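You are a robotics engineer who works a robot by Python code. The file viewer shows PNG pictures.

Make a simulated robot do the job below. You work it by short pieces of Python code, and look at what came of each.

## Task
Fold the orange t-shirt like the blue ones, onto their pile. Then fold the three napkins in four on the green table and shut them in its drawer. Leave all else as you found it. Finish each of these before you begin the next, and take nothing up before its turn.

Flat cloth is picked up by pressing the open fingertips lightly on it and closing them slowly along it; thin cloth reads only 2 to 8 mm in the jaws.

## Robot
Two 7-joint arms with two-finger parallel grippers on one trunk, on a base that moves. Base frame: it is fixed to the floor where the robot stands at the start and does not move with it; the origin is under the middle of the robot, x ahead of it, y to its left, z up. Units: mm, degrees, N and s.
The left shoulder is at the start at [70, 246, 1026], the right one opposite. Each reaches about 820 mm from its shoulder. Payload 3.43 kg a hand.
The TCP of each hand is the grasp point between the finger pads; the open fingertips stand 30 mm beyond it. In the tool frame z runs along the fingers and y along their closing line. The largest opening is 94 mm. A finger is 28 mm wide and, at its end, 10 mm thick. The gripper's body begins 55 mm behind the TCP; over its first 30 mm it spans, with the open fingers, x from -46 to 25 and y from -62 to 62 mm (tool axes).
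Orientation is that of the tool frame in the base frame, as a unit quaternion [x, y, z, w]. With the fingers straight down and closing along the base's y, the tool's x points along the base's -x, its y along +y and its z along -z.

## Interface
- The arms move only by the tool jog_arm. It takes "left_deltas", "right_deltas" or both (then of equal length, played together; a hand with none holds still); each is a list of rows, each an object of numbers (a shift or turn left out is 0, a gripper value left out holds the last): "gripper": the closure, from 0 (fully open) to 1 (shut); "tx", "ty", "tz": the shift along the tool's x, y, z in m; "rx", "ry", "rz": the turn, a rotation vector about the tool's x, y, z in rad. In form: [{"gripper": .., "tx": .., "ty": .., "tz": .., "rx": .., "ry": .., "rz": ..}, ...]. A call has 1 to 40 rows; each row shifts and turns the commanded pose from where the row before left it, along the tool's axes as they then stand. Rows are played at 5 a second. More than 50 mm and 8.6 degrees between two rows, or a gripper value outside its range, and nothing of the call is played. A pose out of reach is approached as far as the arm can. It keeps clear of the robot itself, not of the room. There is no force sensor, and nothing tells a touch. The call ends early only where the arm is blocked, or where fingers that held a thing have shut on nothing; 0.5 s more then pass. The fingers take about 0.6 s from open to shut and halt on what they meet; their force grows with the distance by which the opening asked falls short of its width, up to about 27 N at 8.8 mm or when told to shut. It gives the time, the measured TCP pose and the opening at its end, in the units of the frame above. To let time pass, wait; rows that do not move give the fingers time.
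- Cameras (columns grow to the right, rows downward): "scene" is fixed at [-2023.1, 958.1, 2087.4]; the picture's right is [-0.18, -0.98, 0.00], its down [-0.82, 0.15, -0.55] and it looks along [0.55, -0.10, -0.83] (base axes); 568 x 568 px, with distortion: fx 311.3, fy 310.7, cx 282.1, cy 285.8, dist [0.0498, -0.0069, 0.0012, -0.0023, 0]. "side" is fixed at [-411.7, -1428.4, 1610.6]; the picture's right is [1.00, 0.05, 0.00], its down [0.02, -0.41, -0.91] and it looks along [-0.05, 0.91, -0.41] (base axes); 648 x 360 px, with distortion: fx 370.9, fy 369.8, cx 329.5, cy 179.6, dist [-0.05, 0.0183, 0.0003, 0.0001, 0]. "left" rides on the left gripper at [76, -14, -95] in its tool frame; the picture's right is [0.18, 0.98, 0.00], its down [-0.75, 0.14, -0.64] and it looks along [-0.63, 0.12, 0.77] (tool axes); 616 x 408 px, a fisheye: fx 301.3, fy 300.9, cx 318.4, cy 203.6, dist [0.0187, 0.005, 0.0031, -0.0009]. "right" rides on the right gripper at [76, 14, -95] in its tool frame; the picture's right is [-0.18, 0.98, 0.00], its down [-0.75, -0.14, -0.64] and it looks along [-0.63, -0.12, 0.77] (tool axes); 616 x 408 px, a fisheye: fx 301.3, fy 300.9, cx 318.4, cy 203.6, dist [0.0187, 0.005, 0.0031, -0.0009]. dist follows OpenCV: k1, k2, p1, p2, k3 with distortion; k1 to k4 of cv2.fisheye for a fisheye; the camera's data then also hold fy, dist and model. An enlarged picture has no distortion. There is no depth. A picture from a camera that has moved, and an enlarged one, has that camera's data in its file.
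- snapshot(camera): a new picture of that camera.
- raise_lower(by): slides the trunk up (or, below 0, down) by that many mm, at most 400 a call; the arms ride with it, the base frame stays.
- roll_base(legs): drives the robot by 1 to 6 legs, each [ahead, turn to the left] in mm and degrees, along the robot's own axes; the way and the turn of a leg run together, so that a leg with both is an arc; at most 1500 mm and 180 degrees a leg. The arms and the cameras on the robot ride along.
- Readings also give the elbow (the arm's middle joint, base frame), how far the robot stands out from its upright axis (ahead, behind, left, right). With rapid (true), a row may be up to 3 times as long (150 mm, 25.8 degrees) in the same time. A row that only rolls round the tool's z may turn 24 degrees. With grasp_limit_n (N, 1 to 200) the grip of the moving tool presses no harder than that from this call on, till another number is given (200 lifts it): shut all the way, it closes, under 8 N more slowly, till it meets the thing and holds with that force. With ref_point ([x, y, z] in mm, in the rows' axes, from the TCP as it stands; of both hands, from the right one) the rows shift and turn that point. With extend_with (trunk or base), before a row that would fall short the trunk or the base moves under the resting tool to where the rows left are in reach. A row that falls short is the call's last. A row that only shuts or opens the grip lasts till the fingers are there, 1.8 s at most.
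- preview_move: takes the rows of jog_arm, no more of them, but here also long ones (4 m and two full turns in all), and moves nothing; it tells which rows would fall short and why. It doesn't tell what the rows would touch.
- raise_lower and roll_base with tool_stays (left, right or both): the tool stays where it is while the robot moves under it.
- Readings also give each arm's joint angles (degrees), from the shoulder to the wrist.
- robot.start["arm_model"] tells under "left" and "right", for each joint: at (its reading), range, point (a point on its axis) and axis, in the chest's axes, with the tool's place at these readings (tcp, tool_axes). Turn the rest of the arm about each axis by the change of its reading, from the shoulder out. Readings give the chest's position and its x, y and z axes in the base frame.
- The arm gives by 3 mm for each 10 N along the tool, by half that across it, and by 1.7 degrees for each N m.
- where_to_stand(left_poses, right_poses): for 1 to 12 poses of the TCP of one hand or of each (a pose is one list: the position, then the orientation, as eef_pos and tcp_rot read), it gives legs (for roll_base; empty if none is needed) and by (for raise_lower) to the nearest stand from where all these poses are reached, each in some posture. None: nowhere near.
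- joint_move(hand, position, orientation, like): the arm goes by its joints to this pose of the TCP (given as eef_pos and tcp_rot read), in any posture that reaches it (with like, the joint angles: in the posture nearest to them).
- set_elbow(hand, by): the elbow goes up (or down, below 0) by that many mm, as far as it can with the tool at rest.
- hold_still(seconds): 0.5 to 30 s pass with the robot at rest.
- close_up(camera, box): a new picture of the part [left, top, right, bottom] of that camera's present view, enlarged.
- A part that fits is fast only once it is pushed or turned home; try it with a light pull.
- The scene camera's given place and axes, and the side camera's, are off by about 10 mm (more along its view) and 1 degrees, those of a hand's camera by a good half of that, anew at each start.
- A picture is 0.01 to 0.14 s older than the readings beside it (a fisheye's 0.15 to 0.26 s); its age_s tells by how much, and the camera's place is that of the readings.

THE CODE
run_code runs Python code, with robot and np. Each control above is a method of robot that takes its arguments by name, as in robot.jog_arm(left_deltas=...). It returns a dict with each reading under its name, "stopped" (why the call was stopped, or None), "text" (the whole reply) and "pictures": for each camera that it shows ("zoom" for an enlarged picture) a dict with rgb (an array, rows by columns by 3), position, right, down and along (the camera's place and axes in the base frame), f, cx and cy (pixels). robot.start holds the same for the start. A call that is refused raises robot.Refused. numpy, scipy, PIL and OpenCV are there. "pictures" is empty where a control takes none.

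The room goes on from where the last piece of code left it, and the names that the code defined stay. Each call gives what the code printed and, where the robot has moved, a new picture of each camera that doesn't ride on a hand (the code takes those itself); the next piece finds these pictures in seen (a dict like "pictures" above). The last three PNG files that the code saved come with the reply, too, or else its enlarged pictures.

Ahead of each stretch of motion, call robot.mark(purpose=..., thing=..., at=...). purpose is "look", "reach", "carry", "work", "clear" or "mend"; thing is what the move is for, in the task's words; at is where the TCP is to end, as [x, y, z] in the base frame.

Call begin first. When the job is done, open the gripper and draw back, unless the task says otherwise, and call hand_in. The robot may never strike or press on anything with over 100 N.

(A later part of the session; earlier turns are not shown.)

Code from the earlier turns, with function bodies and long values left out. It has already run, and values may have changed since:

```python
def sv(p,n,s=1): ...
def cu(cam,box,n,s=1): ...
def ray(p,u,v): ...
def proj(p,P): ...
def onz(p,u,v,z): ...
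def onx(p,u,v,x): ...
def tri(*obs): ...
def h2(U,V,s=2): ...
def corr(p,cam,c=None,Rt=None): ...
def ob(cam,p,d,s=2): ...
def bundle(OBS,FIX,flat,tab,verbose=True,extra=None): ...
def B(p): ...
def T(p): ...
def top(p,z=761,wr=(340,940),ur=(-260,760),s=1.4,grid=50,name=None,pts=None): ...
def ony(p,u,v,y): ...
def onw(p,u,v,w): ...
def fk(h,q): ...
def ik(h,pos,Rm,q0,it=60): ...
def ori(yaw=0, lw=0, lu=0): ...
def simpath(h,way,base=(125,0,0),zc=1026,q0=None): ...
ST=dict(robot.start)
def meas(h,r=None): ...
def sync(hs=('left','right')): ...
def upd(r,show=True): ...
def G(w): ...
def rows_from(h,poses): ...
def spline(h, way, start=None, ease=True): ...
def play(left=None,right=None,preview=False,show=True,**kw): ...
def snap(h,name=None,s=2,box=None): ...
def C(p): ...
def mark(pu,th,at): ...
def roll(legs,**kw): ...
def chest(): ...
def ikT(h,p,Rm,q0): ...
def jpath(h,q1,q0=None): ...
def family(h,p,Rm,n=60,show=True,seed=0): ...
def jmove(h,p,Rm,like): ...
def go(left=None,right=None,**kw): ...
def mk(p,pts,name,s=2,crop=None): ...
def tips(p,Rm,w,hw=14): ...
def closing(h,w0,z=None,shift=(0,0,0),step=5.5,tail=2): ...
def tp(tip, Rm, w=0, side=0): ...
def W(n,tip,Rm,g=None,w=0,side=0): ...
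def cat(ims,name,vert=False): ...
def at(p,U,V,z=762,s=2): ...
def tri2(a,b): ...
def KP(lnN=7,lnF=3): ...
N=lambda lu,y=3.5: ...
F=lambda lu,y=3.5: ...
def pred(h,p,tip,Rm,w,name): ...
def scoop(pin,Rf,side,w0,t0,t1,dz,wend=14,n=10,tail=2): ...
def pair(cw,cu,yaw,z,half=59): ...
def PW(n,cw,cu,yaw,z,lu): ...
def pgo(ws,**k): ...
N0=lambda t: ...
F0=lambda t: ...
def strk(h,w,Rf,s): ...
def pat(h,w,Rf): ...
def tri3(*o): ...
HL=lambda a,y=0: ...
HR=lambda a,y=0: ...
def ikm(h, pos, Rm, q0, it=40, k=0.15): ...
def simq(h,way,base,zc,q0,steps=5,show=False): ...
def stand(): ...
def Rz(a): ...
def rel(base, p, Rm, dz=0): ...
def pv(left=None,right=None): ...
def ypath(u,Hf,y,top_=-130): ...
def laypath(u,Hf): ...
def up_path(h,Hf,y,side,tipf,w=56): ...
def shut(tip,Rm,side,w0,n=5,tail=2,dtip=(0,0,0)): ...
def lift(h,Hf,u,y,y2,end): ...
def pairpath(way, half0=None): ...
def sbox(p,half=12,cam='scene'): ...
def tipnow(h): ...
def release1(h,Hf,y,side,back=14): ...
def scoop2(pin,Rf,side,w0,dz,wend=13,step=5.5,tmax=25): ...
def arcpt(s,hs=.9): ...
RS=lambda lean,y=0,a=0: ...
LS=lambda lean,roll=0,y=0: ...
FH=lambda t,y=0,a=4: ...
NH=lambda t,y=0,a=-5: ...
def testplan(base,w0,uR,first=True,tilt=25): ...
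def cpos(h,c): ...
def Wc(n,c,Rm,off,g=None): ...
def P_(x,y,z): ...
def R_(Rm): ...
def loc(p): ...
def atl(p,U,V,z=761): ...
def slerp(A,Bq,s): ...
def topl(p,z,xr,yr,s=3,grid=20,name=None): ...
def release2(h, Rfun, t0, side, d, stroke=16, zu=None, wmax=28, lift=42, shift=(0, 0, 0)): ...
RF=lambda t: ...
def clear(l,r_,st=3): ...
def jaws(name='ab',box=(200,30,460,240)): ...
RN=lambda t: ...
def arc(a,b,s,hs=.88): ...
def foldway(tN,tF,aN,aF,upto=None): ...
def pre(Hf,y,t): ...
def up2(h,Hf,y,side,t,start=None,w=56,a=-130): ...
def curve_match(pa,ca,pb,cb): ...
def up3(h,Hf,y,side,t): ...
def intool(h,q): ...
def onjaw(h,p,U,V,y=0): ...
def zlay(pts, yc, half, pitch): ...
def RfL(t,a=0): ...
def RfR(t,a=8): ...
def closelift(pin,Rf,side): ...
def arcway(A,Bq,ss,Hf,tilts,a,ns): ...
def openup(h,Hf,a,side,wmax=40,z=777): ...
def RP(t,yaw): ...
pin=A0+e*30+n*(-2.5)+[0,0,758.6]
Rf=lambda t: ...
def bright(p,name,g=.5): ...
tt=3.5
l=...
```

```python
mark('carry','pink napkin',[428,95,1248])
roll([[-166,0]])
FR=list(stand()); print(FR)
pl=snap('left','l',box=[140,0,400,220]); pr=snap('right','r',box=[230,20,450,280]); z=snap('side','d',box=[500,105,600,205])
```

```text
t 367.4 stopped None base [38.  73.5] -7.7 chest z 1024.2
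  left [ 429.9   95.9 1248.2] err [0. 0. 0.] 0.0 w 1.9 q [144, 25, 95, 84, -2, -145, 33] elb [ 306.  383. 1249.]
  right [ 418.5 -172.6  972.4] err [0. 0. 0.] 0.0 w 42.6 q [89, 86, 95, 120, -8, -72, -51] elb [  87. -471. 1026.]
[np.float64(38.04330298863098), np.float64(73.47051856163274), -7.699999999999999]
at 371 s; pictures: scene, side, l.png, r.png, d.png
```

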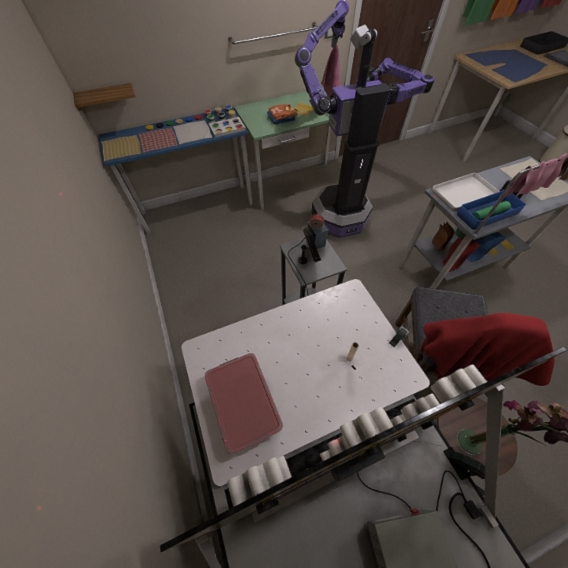

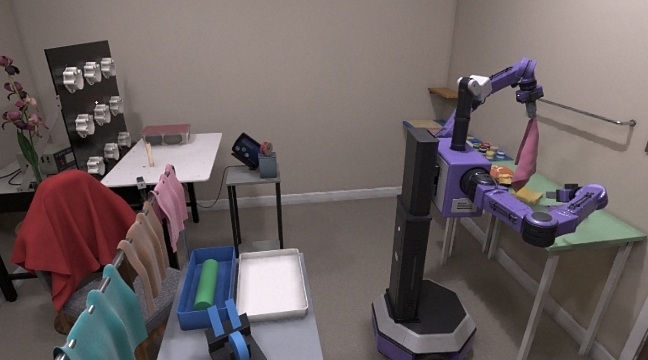

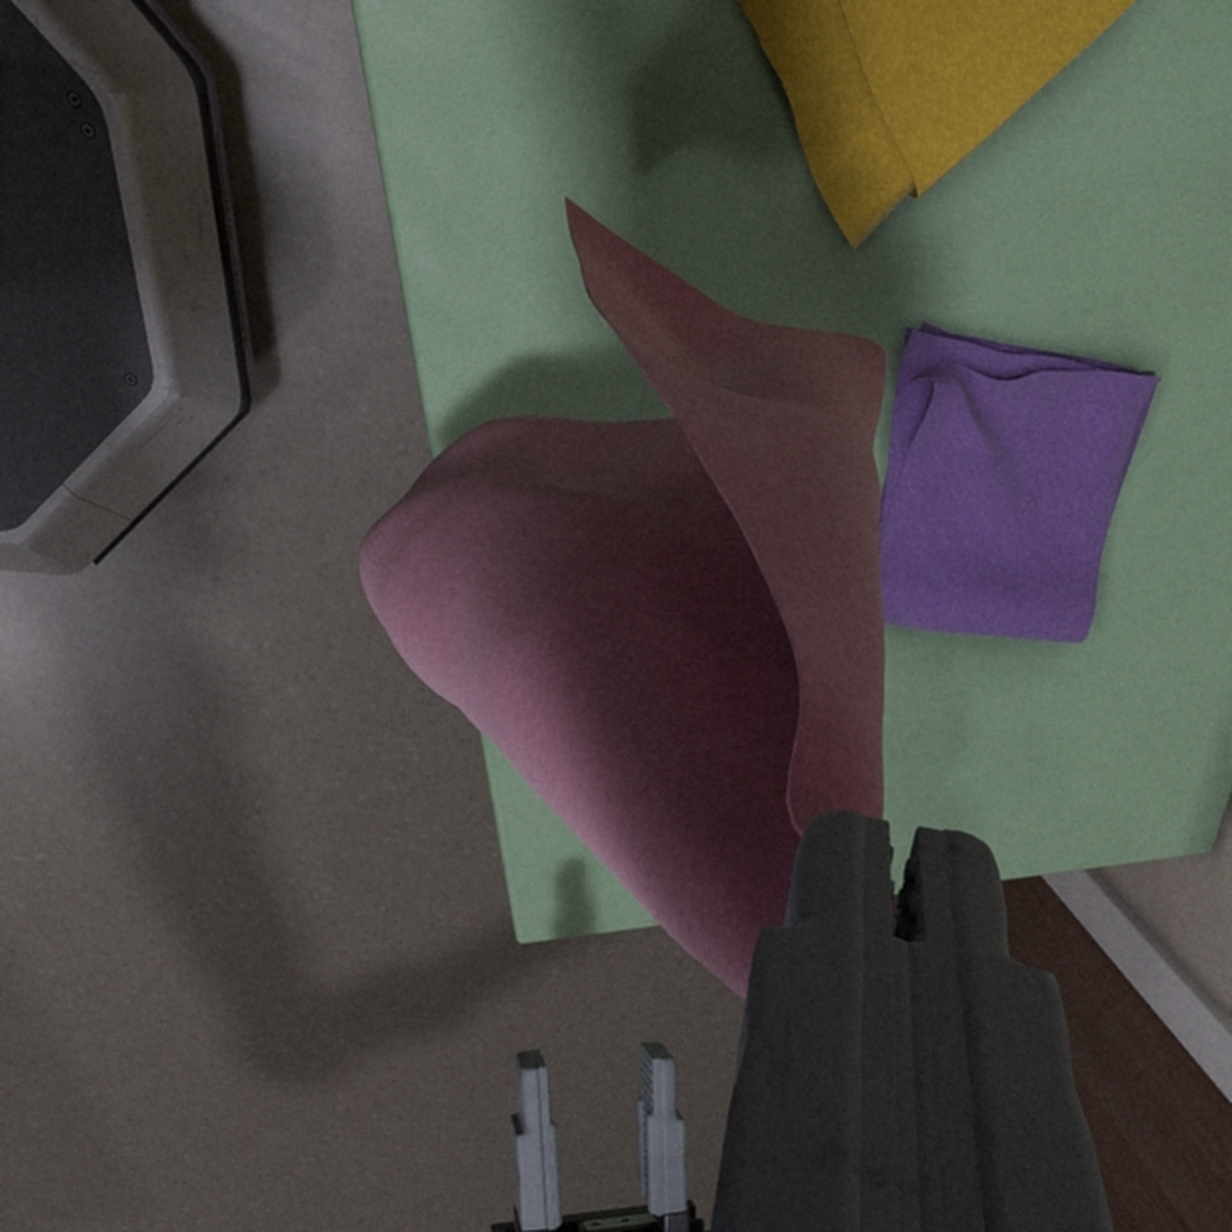

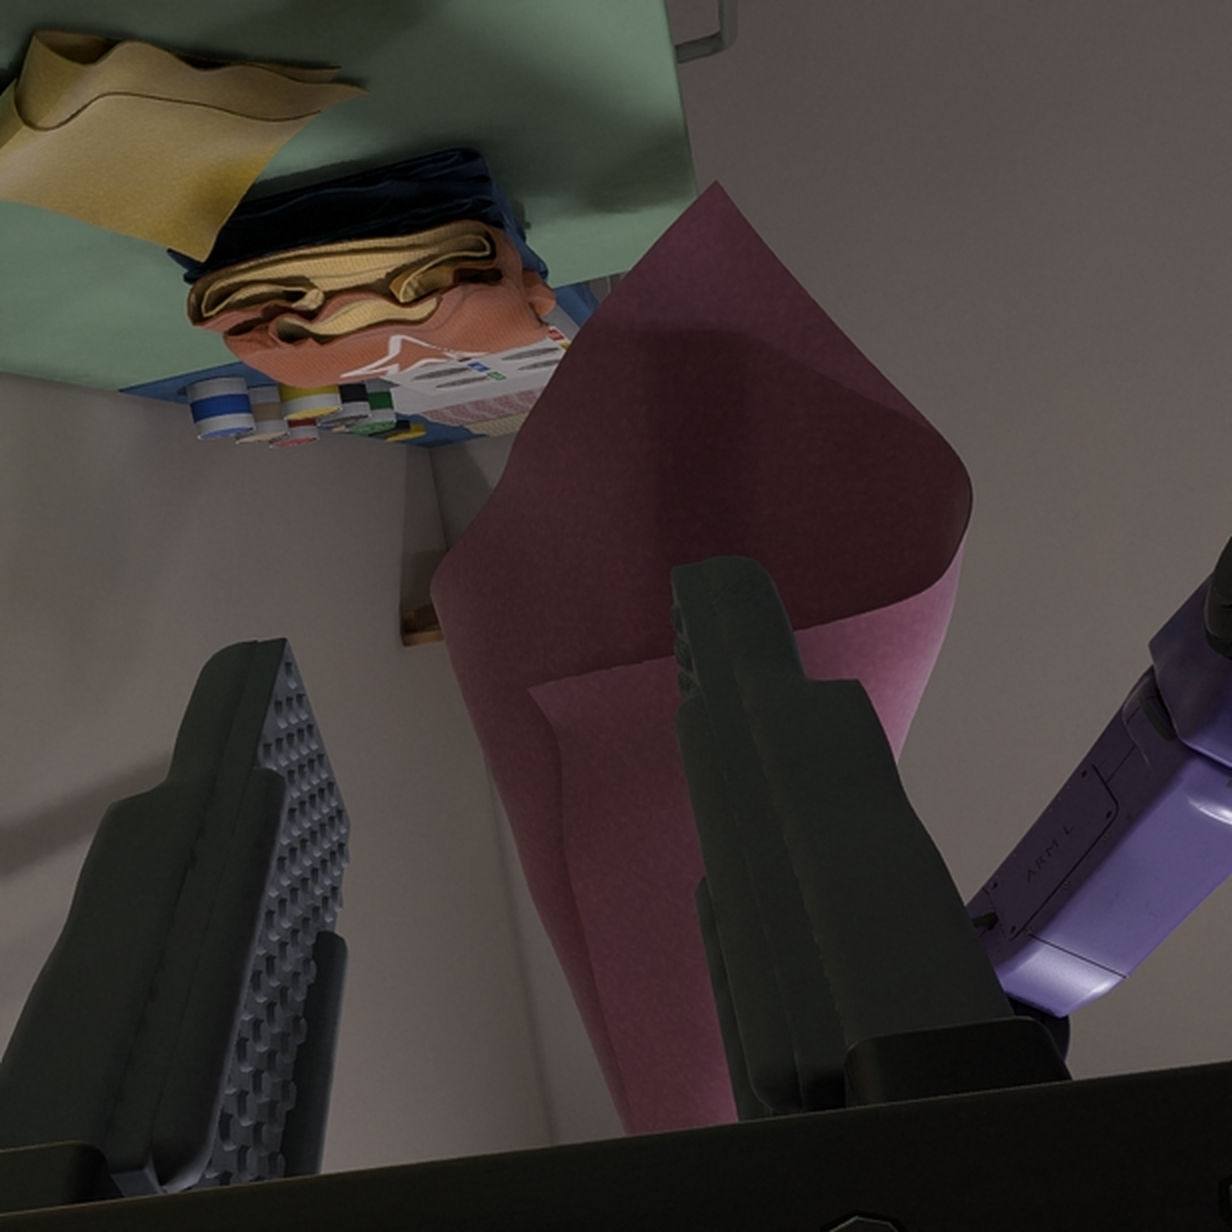

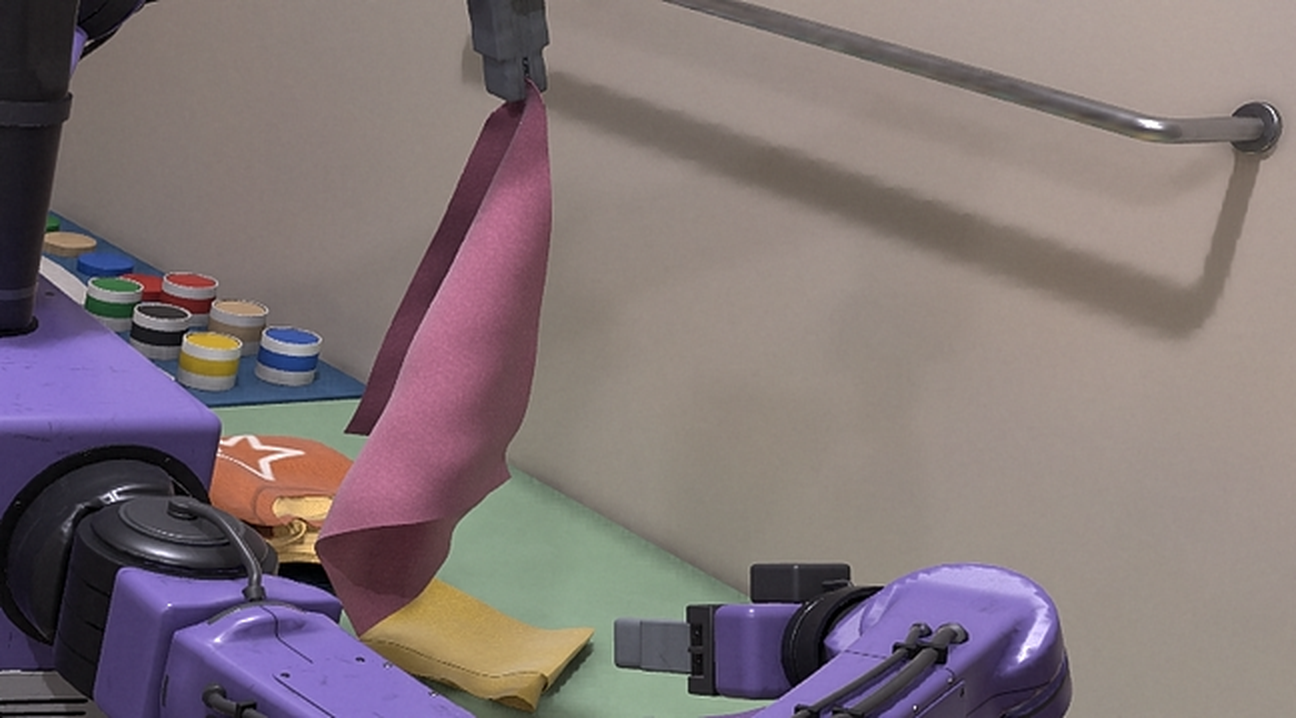

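```python
q,er=tri2((pr,528,688),(z,512,474)); print('corner',loc(q),er)
q,er=tri2((pr,716,180),(z,360,639)); print('tail',loc(q),er)
q,er=tri2((pl,566,197),(z,344,432)); print('other',loc(q),er)
for p_,er in curve_match(pr,[(580,676),(630,666),(670,658),(800,630),(870,612),(930,585)],z,[(512,474),(490,492),(460,512),(430,520),(400,524),(360,530),(320,539)]): print('low',loc(p_),er)
for p_,er in curve_match(pr,[(550,725),(562,780),(565,860),(590,980),(630,1120)],z,[(512,474),(505,455),(517,430),(533,395),(545,300),(551,200),(543,110)]): print('up',loc(p_),er)
print('lobe',loc(tri2((pr,432,588),(pl,884,352))[0]),tri2((pr,432,588),(pl,884,352))[1], loc(tri2((pr,968,490),(pl,362,555))[0]))
print(loc(tipnow('left')),loc(tipnow('right')))
```

```text
corner [419.6  27.2 982.4] [1.7, 1.7]
tail [351.1  34.5 864.1] [0.2, 0.2]
other [379.4 134.5 969.9] [10.4, 10.4]
low [403.4  14.7 978.8] 0.0
low [390.2   4.3 977.3] 0.1
low [380.2  -3.  976.1] 0.0
low [350.3 -18.  973.1] 0.1
low [334.3 -20.  971.4] 0.0
low [319.9 -17.4 967.8] 0.1
up [413.7  20.8 991.4] 0.0
up [ 412.8   23.3 1007.5] 0.1
up [ 415.6   21.  1030.1] 0.0
up [ 414.1   20.8 1067.2] 0.1
up [ 408.7   22.  1114.2] 0.1
lobe [466.8 112.4 958.6] [17.5, 17.5] [316.3  25.1 947.3]
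[ 395.5   74.8 1220. ] [ 409.7 -165.4  960.3]
at 371 s; pictures: none, as the robot has not moved
```

```python
l=spline('left',[W(8,P_(412,68,1185),R_(Rz(-52)@HL(-20))),W(8,P_(430,60,1155),R_(Rz(-105)@HL(-20)))])
r=spline('right',[W(8,P_(420,-115,950),R_(RS(71,11)),G(40)),W(8,P_(425,-50,945),R_(RS(75,23)),G(40))])
mark('reach','pink napkin',r[-1][0])
go(l,r)
pl=snap('left','l',box=[100,0,460,260]); pr=snap('right','r',box=[180,20,460,280]); z=snap('side','d',box=[500,115,600,215])
```

```text
t 375.8 stopped None base [38.  73.5] -7.7 chest z 1024.2
  left [ 477.    84.8 1183.1] err [ 0.8  0.  -0.1] 0.2 w 1.9 q [116, 27, 113, 78, 2, -145, -68] elb [ 388.  382. 1152.]
  right [460.3 -60.3 952.6] err [ 0.2  0.7 -0.2] 0.2 w 39.7 q [85, 56, 93, 102, 3, -79, -62] elb [ 230. -426. 1008.]
at 379 s; pictures: scene, side, l.png, r.png, d.png
```

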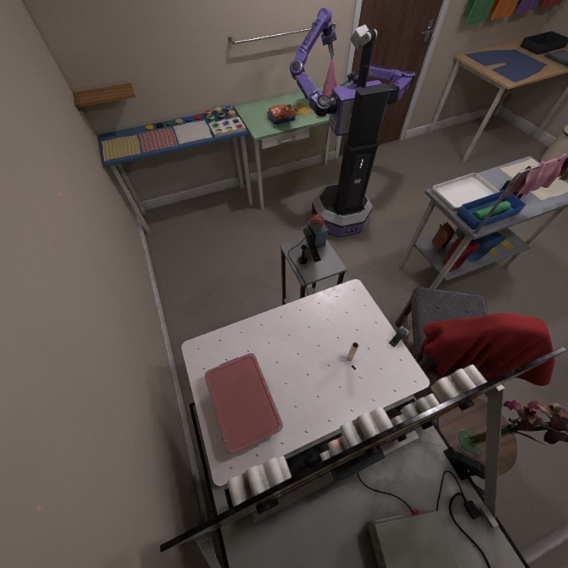

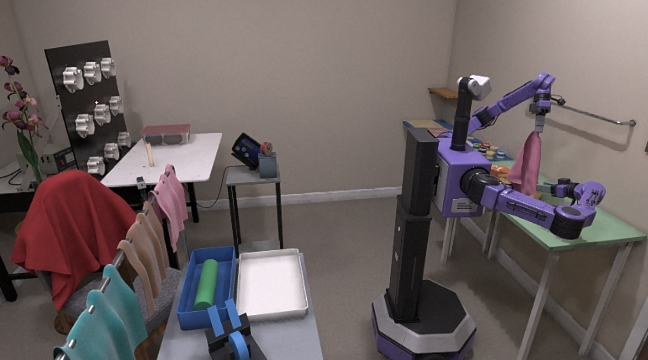

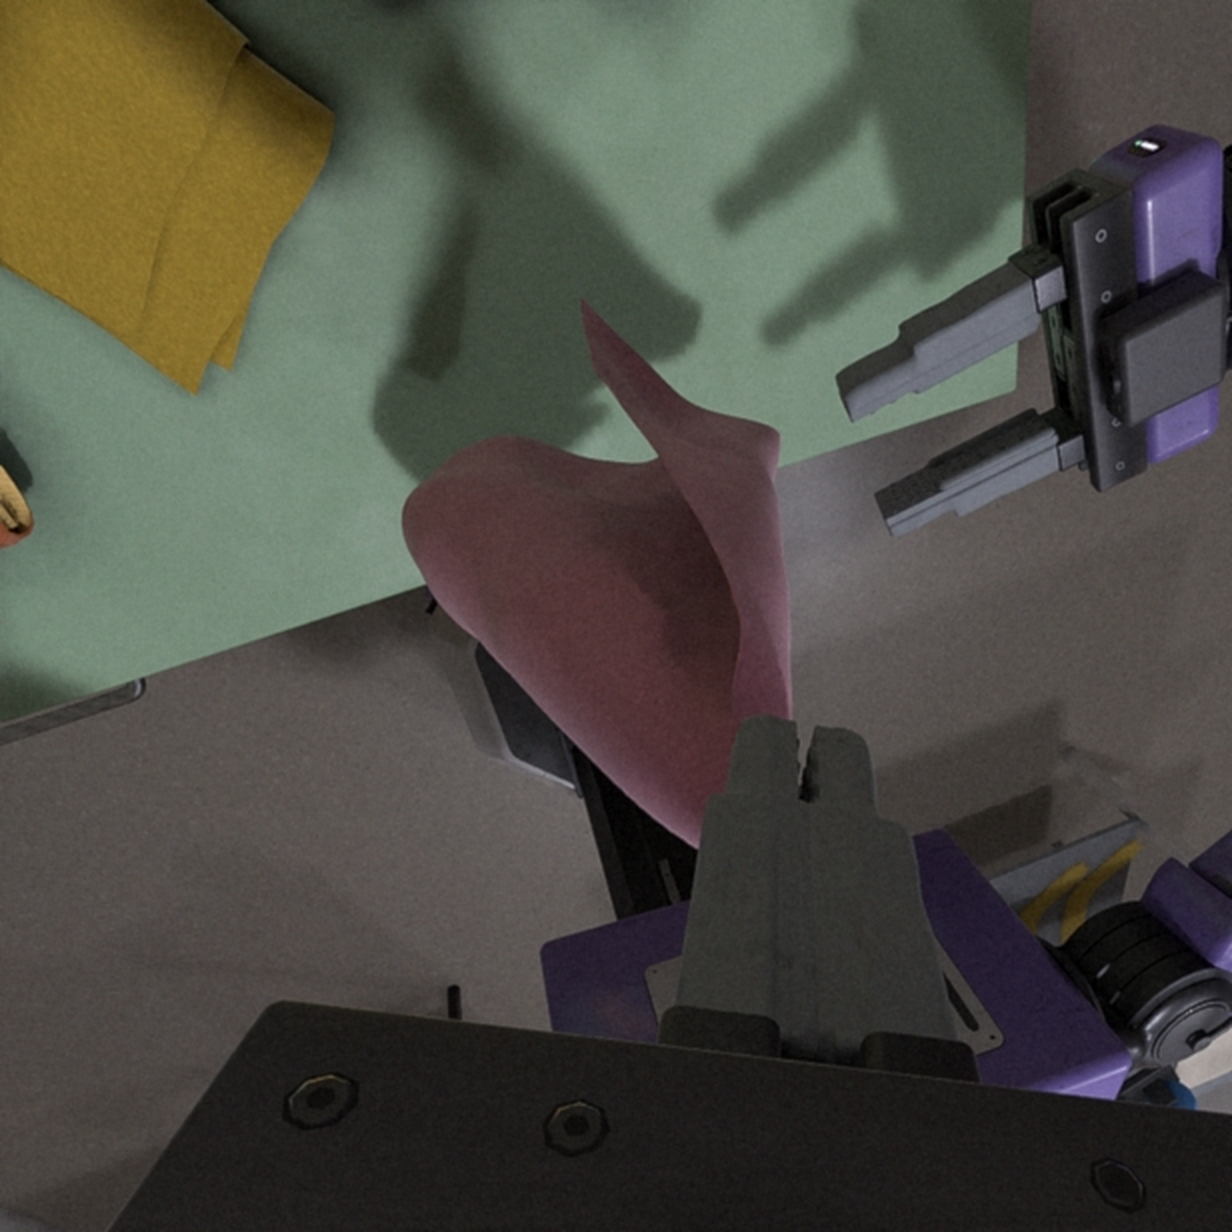

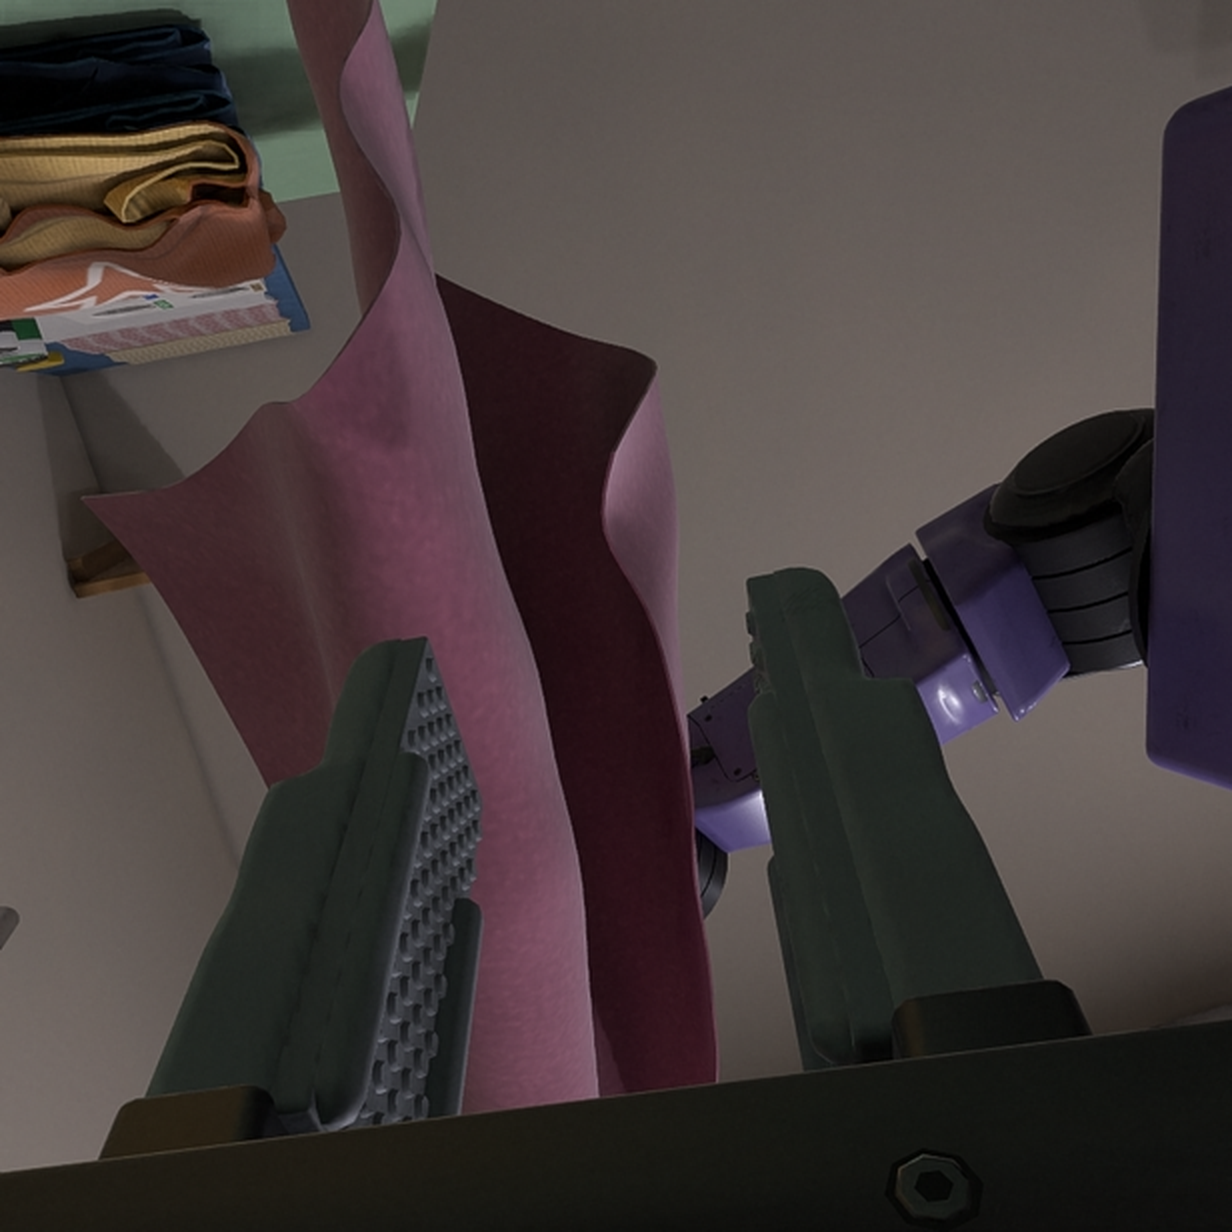

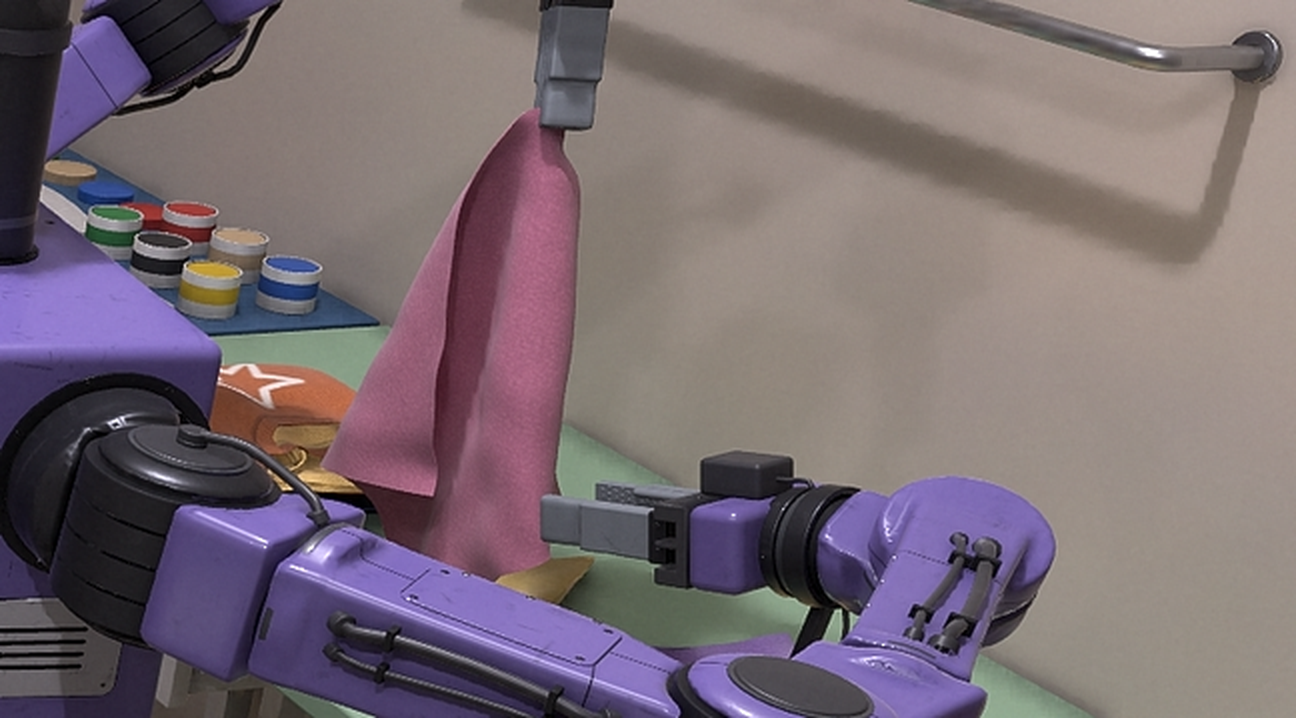

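```python
eg=[(655,370),(640,405),(620,440),(607,475),(603,505),(608,545),(630,590),(660,650),(680,730),(695,830),(712,950),(717,1060)]
for p_,er in curve_match(z,[(436,495),(410,492),(385,487),(360,481),(340,475),(435,470),(434,440),(436,400),(440,350),(446,280)],pr,eg): print(loc(p_),er)
b=snap('right','r',box=[290,85,360,165])
print('lobe',[ (loc(p_),er) for p_,er in curve_match(pr,[(400,225),(435,275)],pl,[(779,433),(779,460),(775,490),(783,560)])])
```

```text
[387.5  30.3 917.6] 0.1
[378.1  43.7 913.7] 0.1
[369.7  58.5 910.8] 0.1
[361.1  74.  908.1] 0.1
[355.   87.7 907.2] 0.7
[390.1  41.8 930.3] 0.0
[386.5  44.8 950.2] 0.1
[380.9  43.8 978.7] 0.1
[ 378.7   48.  1011.7] 0.2
[ 376.7   56.5 1055.7] 0.3
lobe [(array([431.5, -29. , 885. ]), 3.2), (array([430.4, -27.9, 890.4]), 0.9)]
at 379 s; pictures: r.png
```

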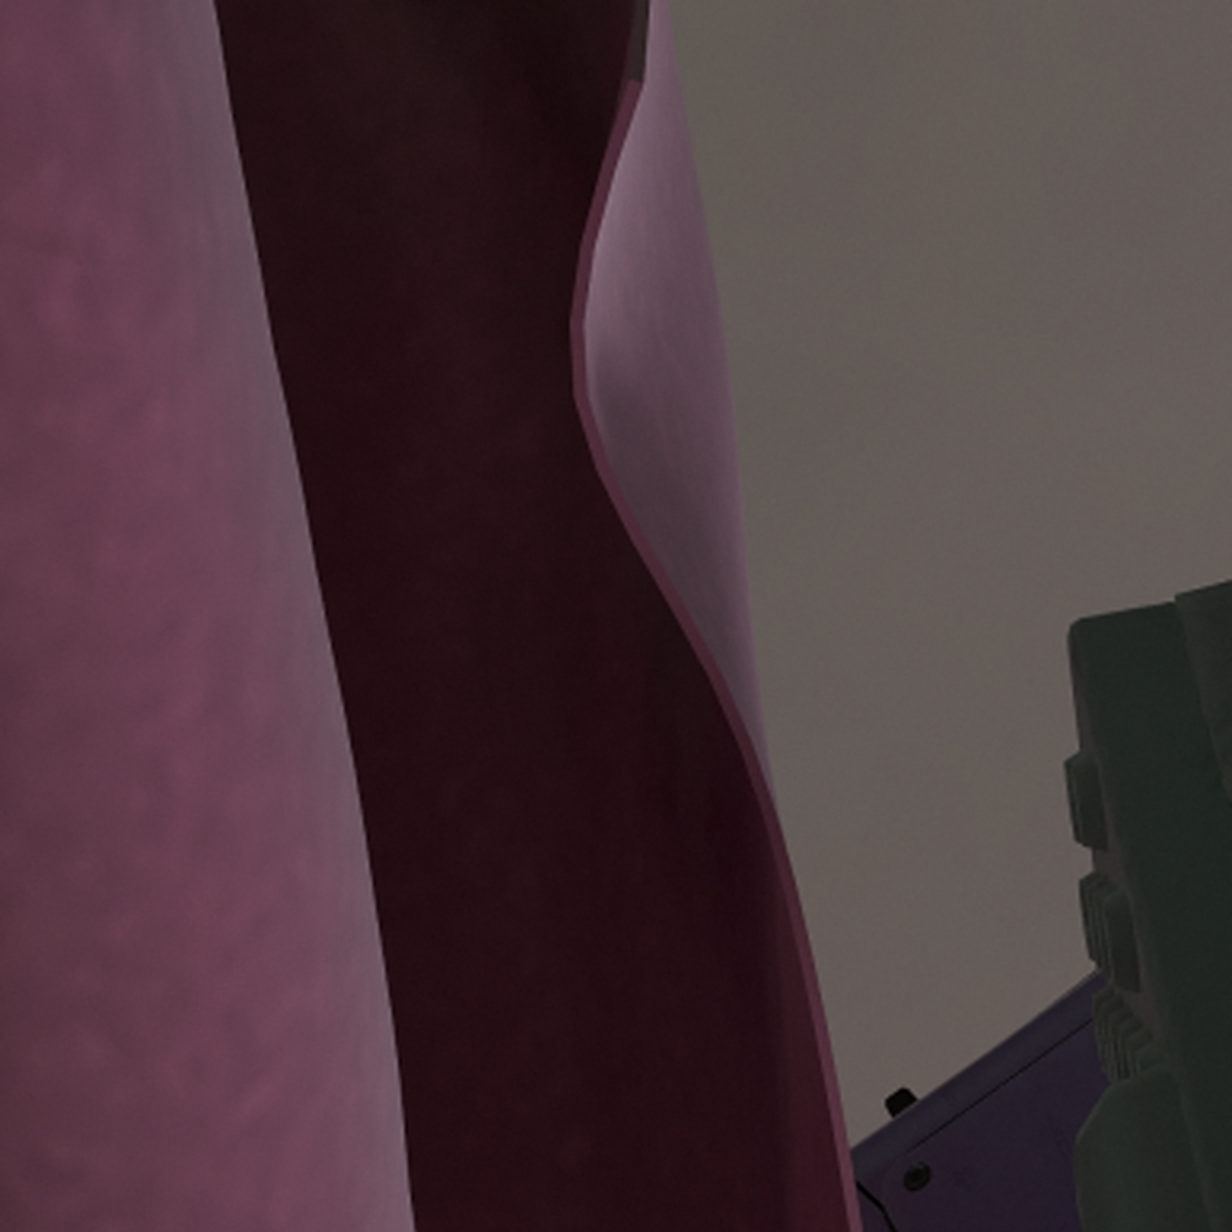

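```python
zs=snap('scene','s',box=sbox(P_(400,40,950),22))
q,er=tri2((b,635,80),(z,436,495)); print(loc(q),er)
for pic in(zs,pl): print(proj(C(pic),B(np.array([q,P_(380,45,914),P_(395,15,920)])))*2)
# prediction from the view before the turn
c0=np.array([419.6,27.2,982.4])-[395.5,74.8,1220]; print(Rz(-105)@c0+loc(tipnow('left')))
```

```text
[385.8  27.4 919.2] [0.2, 0.2]
[[635.8 709.8]
 [583.6 746.6]
 [664.8 686.2]]
[[691.7 571.7]
 [654.4 587.2]
 [715.4 546.8]]
[377.8  49.  917.4]
at 379 s; pictures: s.png
```

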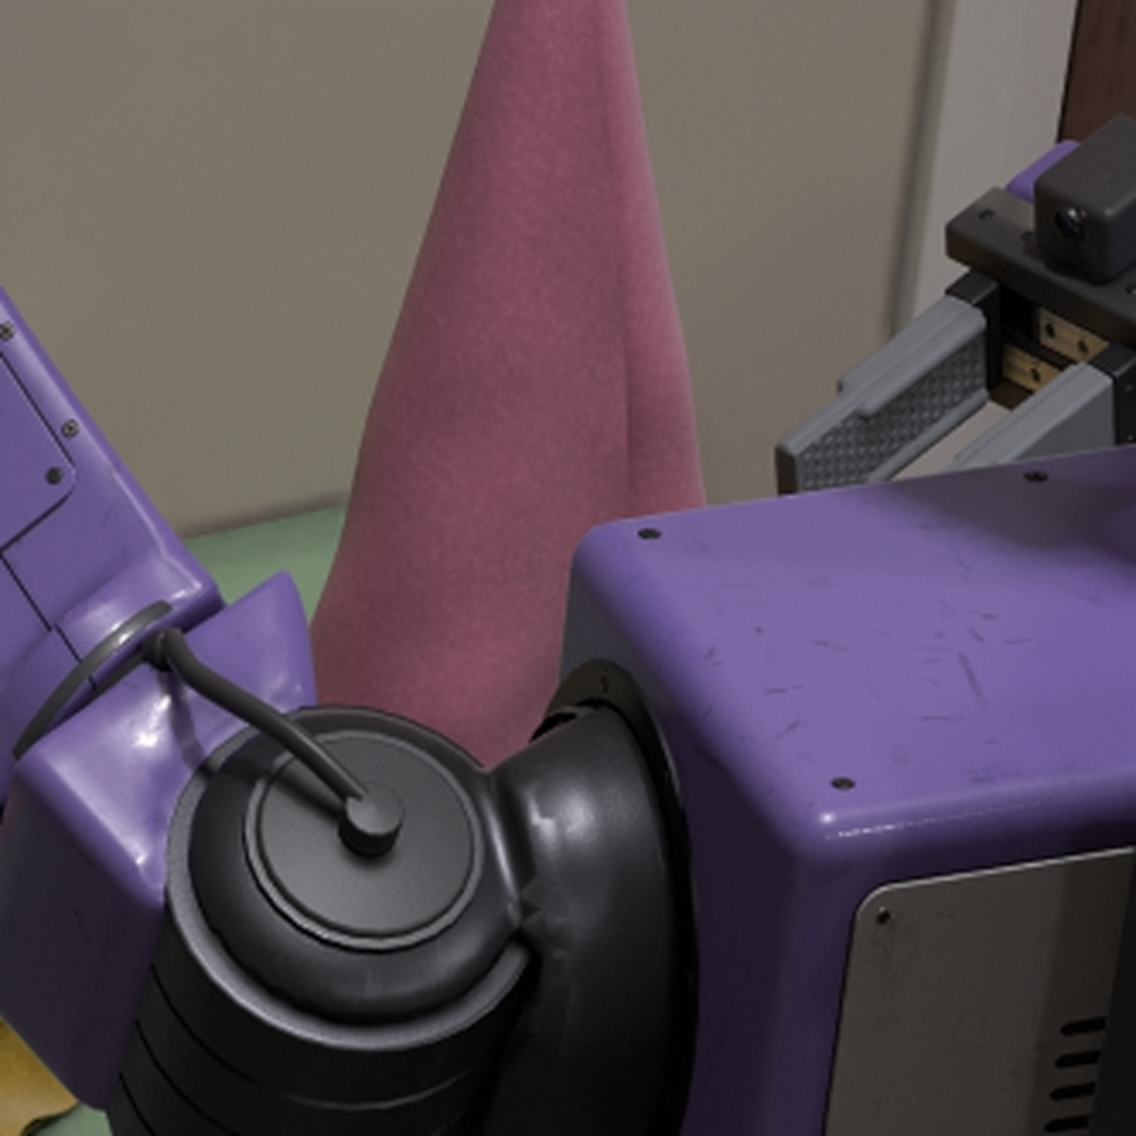

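```python
for p_,er in curve_match(zs,[(631,485),(628,420),(626,350),(618,250),(610,150)],pr,eg[3:]): print('edge',loc(p_),er)
lb=[(435,275),(460,370),(490,520),(540,680),(560,790),(585,880),(597,1090)]
for p_,er in curve_match(zs,[(705,500),(692,400),(680,320),(660,200)],pr,lb): print('lobe',loc(p_),er)
for y in(8,14,23):
    Rm=R_(RS(78,y)); cor=P_(386,28,919); tip=cor+Rm[:,2]*21-Rm[:,0]*16
    print(y,loc(tip),[ (Rm.T@(P_(*x)-tip)).round(0).tolist() for x in((378,44,914),(389,36,935),(386,38,950))])
```

```text
edge [382.4  38.3 982.9] 0.1
edge [ 381.1   42.  1000.7] 0.2
edge [ 380.    45.6 1019.8] 0.1
edge [ 377.8   52.  1047.2] 0.2
edge [ 377.6   57.9 1072.6] 0.2
lobe [422.7  -3.  956.9] 0.1
lobe [420.7   5.8 985.3] 0.1
lobe [ 419.3   13.  1007.8] 0.0
lobe [ 420.5   23.  1039. ] 0.4
8 [382.7  51.6 930.3] [[17.0, 6.0, -3.0], [-1.0, -4.0, -17.0], [-16.0, -1.0, -18.0]]
14 [380.2  51.2 930.3] [[17.0, 4.0, -3.0], [-1.0, -5.0, -17.0], [-16.0, -2.0, -18.0]]
23 [376.7  50.  930.3] [[17.0, 1.0, -2.0], [-1.0, -6.0, -18.0], [-16.0, -4.0, -18.0]]
at 379 s; pictures: none, as the robot has not moved
```

```python
RG=R_(RS(76,5)); tipG=P_(386,28,919)+RG[:,2]*22-RG[:,0]*15+Rz(FR[2])@[-2.5,0,0]; print(loc(tipG))
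r=spline('right',[W(5,tipG-RG[:,2]*80,RG,G(28)),W(6,tipG,RG,G(28))])
mark('reach','pink napkin',r[-1][0])
go(None,r)
b=snap('right','r',box=[220,50,400,230]); z=snap('side','d',box=[510,160,570,210])
```

```text
[381.3  52.9 928.2]
t 381.2 stopped None base [38.  73.5] -7.7 chest z 1024.2
  left [ 476.7   85.  1182.8] err [ 0.5  0.2 -0.4] 0.2 w 1.9 q [116, 27, 113, 78, 2, -145, -67] elb [ 388.  382. 1152.]
  right [421.8  46.3 935.2] err [ 0.1  0.6 -0.3] 0.3 w 27.5 q [85, 54, 88, 125, -24, -30, -61] elb [ 235. -423. 1006.]
at 383 s; pictures: scene, side, r.png, d.png
```

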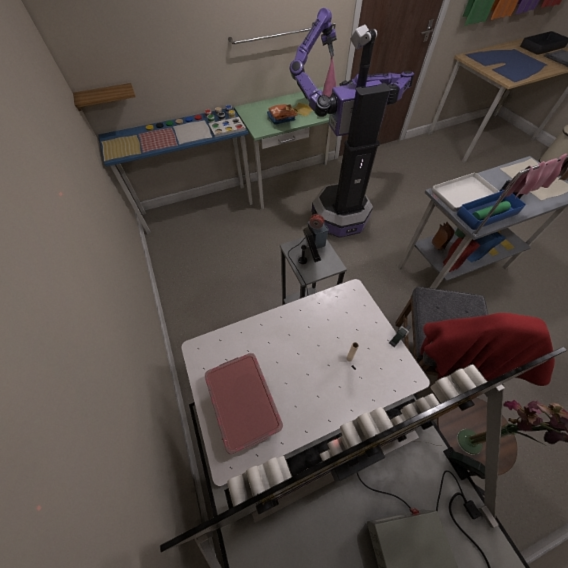

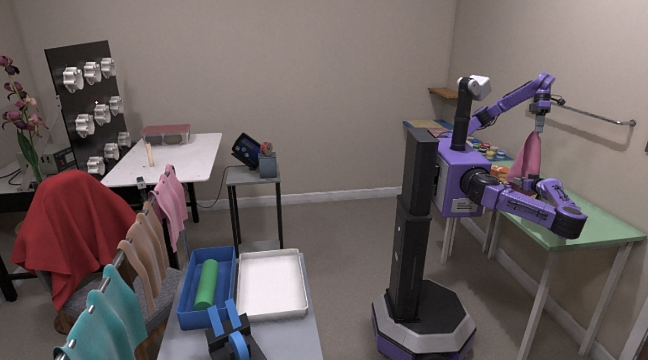

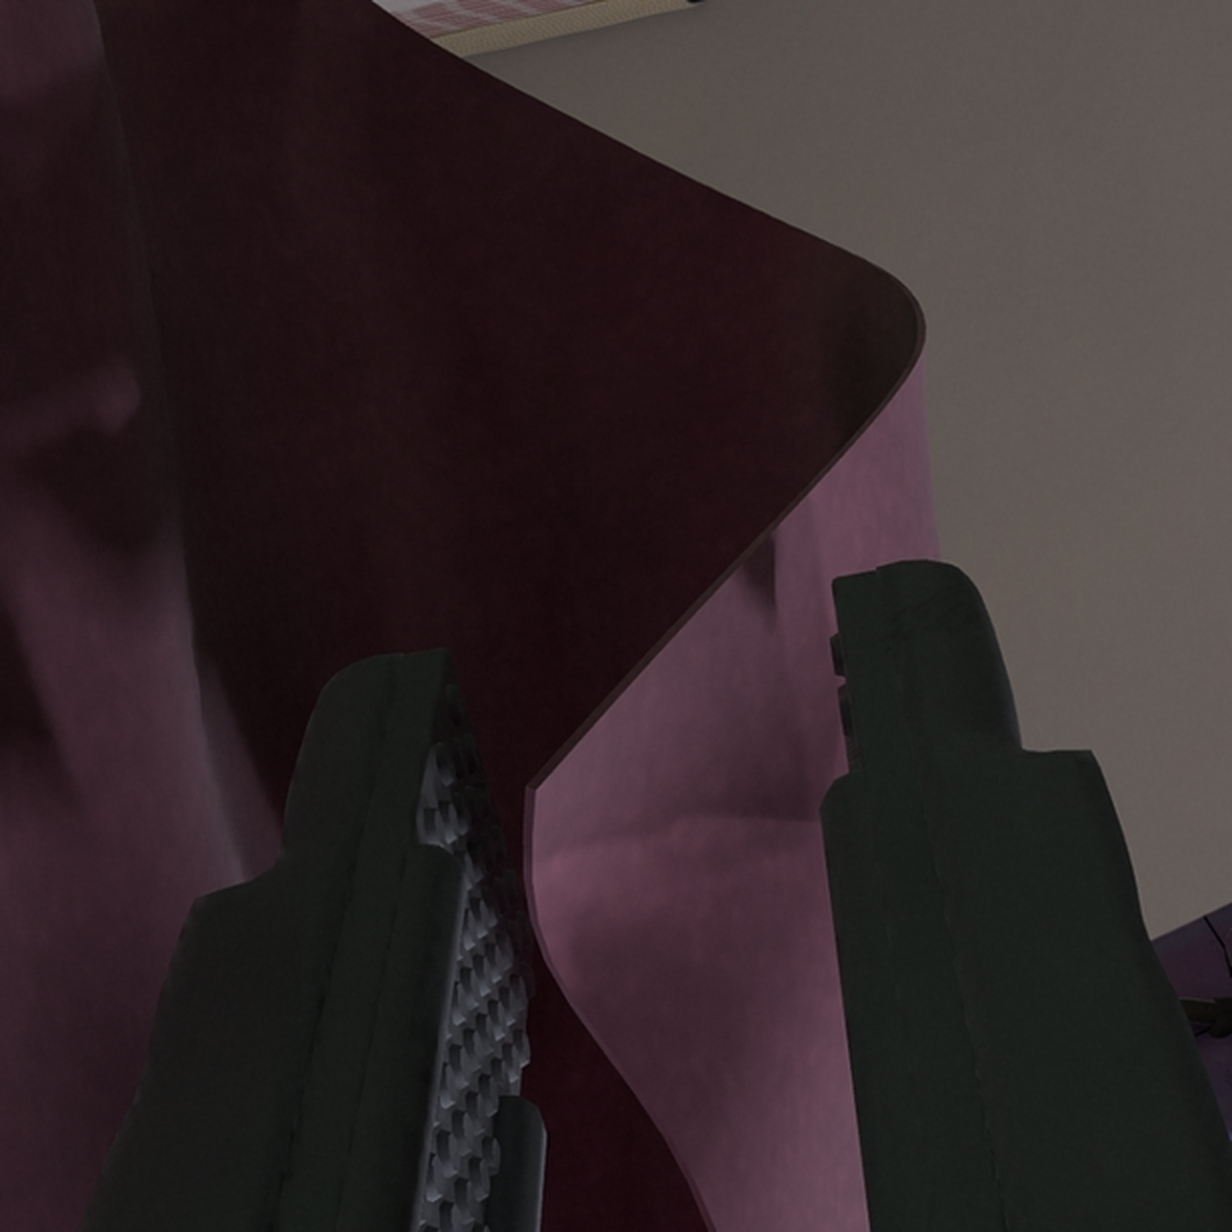

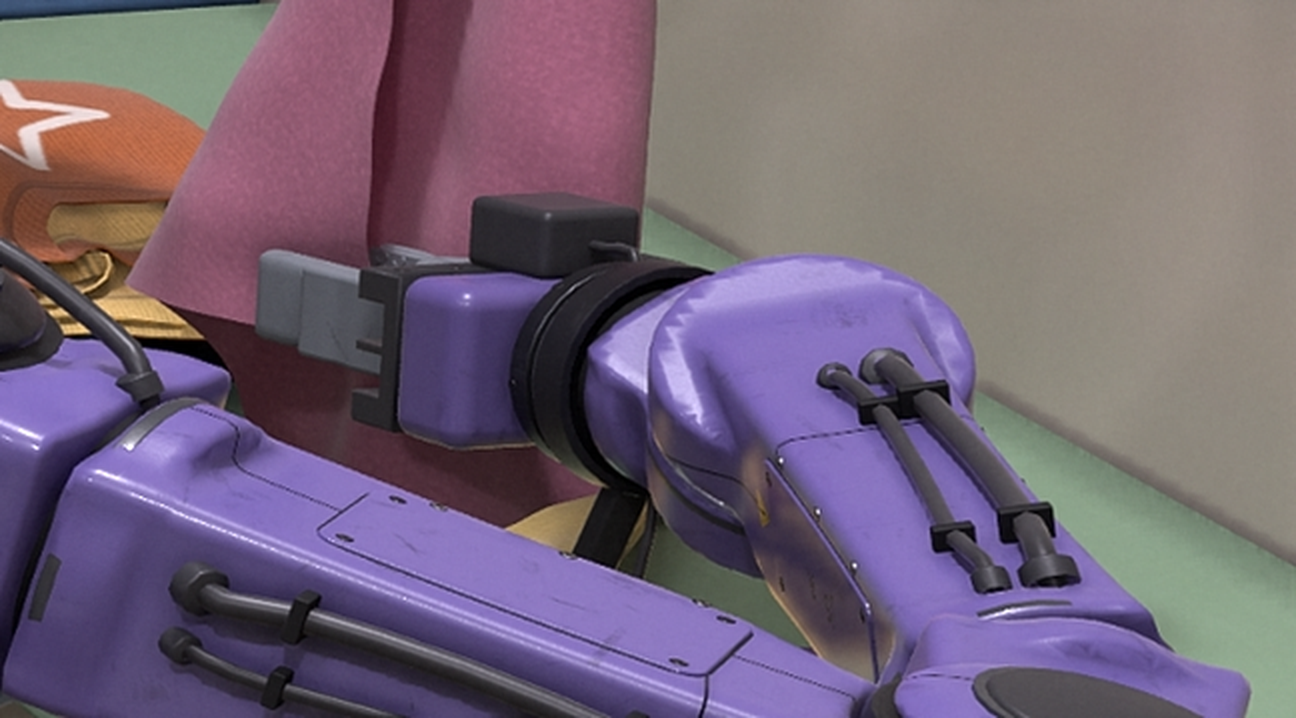

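```python
o,d=ray(C(b),*h2(530,788,2)); o=T(o); d=T(d); P,Rm=meas('right'); o=Rm.T@(o-P); d=Rm.T@d
for x in(8,11,14,17): print((o+d*(x-o[0])/d[0]).round(1))
q,er=tri2((b,530,788),(pr,617,447)); print(intool('right',q),er)
for p_,er in curve_match(z,[(255,322),(220,315),(180,306),(368,235),(372,180)],b,[(900,390),(770,535),(650,660),(530,788),(527,860),(540,950),(600,1040),(660,1130),(710,1230)]): print(intool('right',p_),er)
```

```text
[ 8.  -9.1 16.1]
[11.  -8.1 11.1]
[14. -7.  6.]
[17. -6.  1.]
[15.1 -6.9  4.5] [0.2, 0.2]
[14.4 14.2 44.3] 0.1
[13.8 19.3 55.6] 0.1
[12.1 23.8 69.2] 1.2
[-15.3 -15.2  31.9] 0.0
[-36.   -5.5  17.7] 0.0
at 383 s; pictures: none, as the robot has not moved
```

```python
r=[(tp(tipG,RG),RG,G(w)) for w in(18,8,0,0)]
go(None,r)
b=snap('right','r',box=[220,50,400,230]); a=snap('left','l',box=[270,90,380,200])
```

```text
t 385.6 stopped None base [38.  73.5] -7.7 chest z 1024.2
  left [ 476.7   85.  1182.8] err [ 0.5  0.2 -0.4] 0.2 w 1.9 q [116, 27, 113, 78, 2, -145, -67] elb [ 388.  382. 1152.]
  right [422.   46.1 934.9] err [ 0.4  0.3 -0.6] 0.2 w 1.9 q [85, 54, 88, 125, -24, -30, -61] elb [ 235. -423. 1006.]
at 386 s; pictures: scene, side, r.png, l.png
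```

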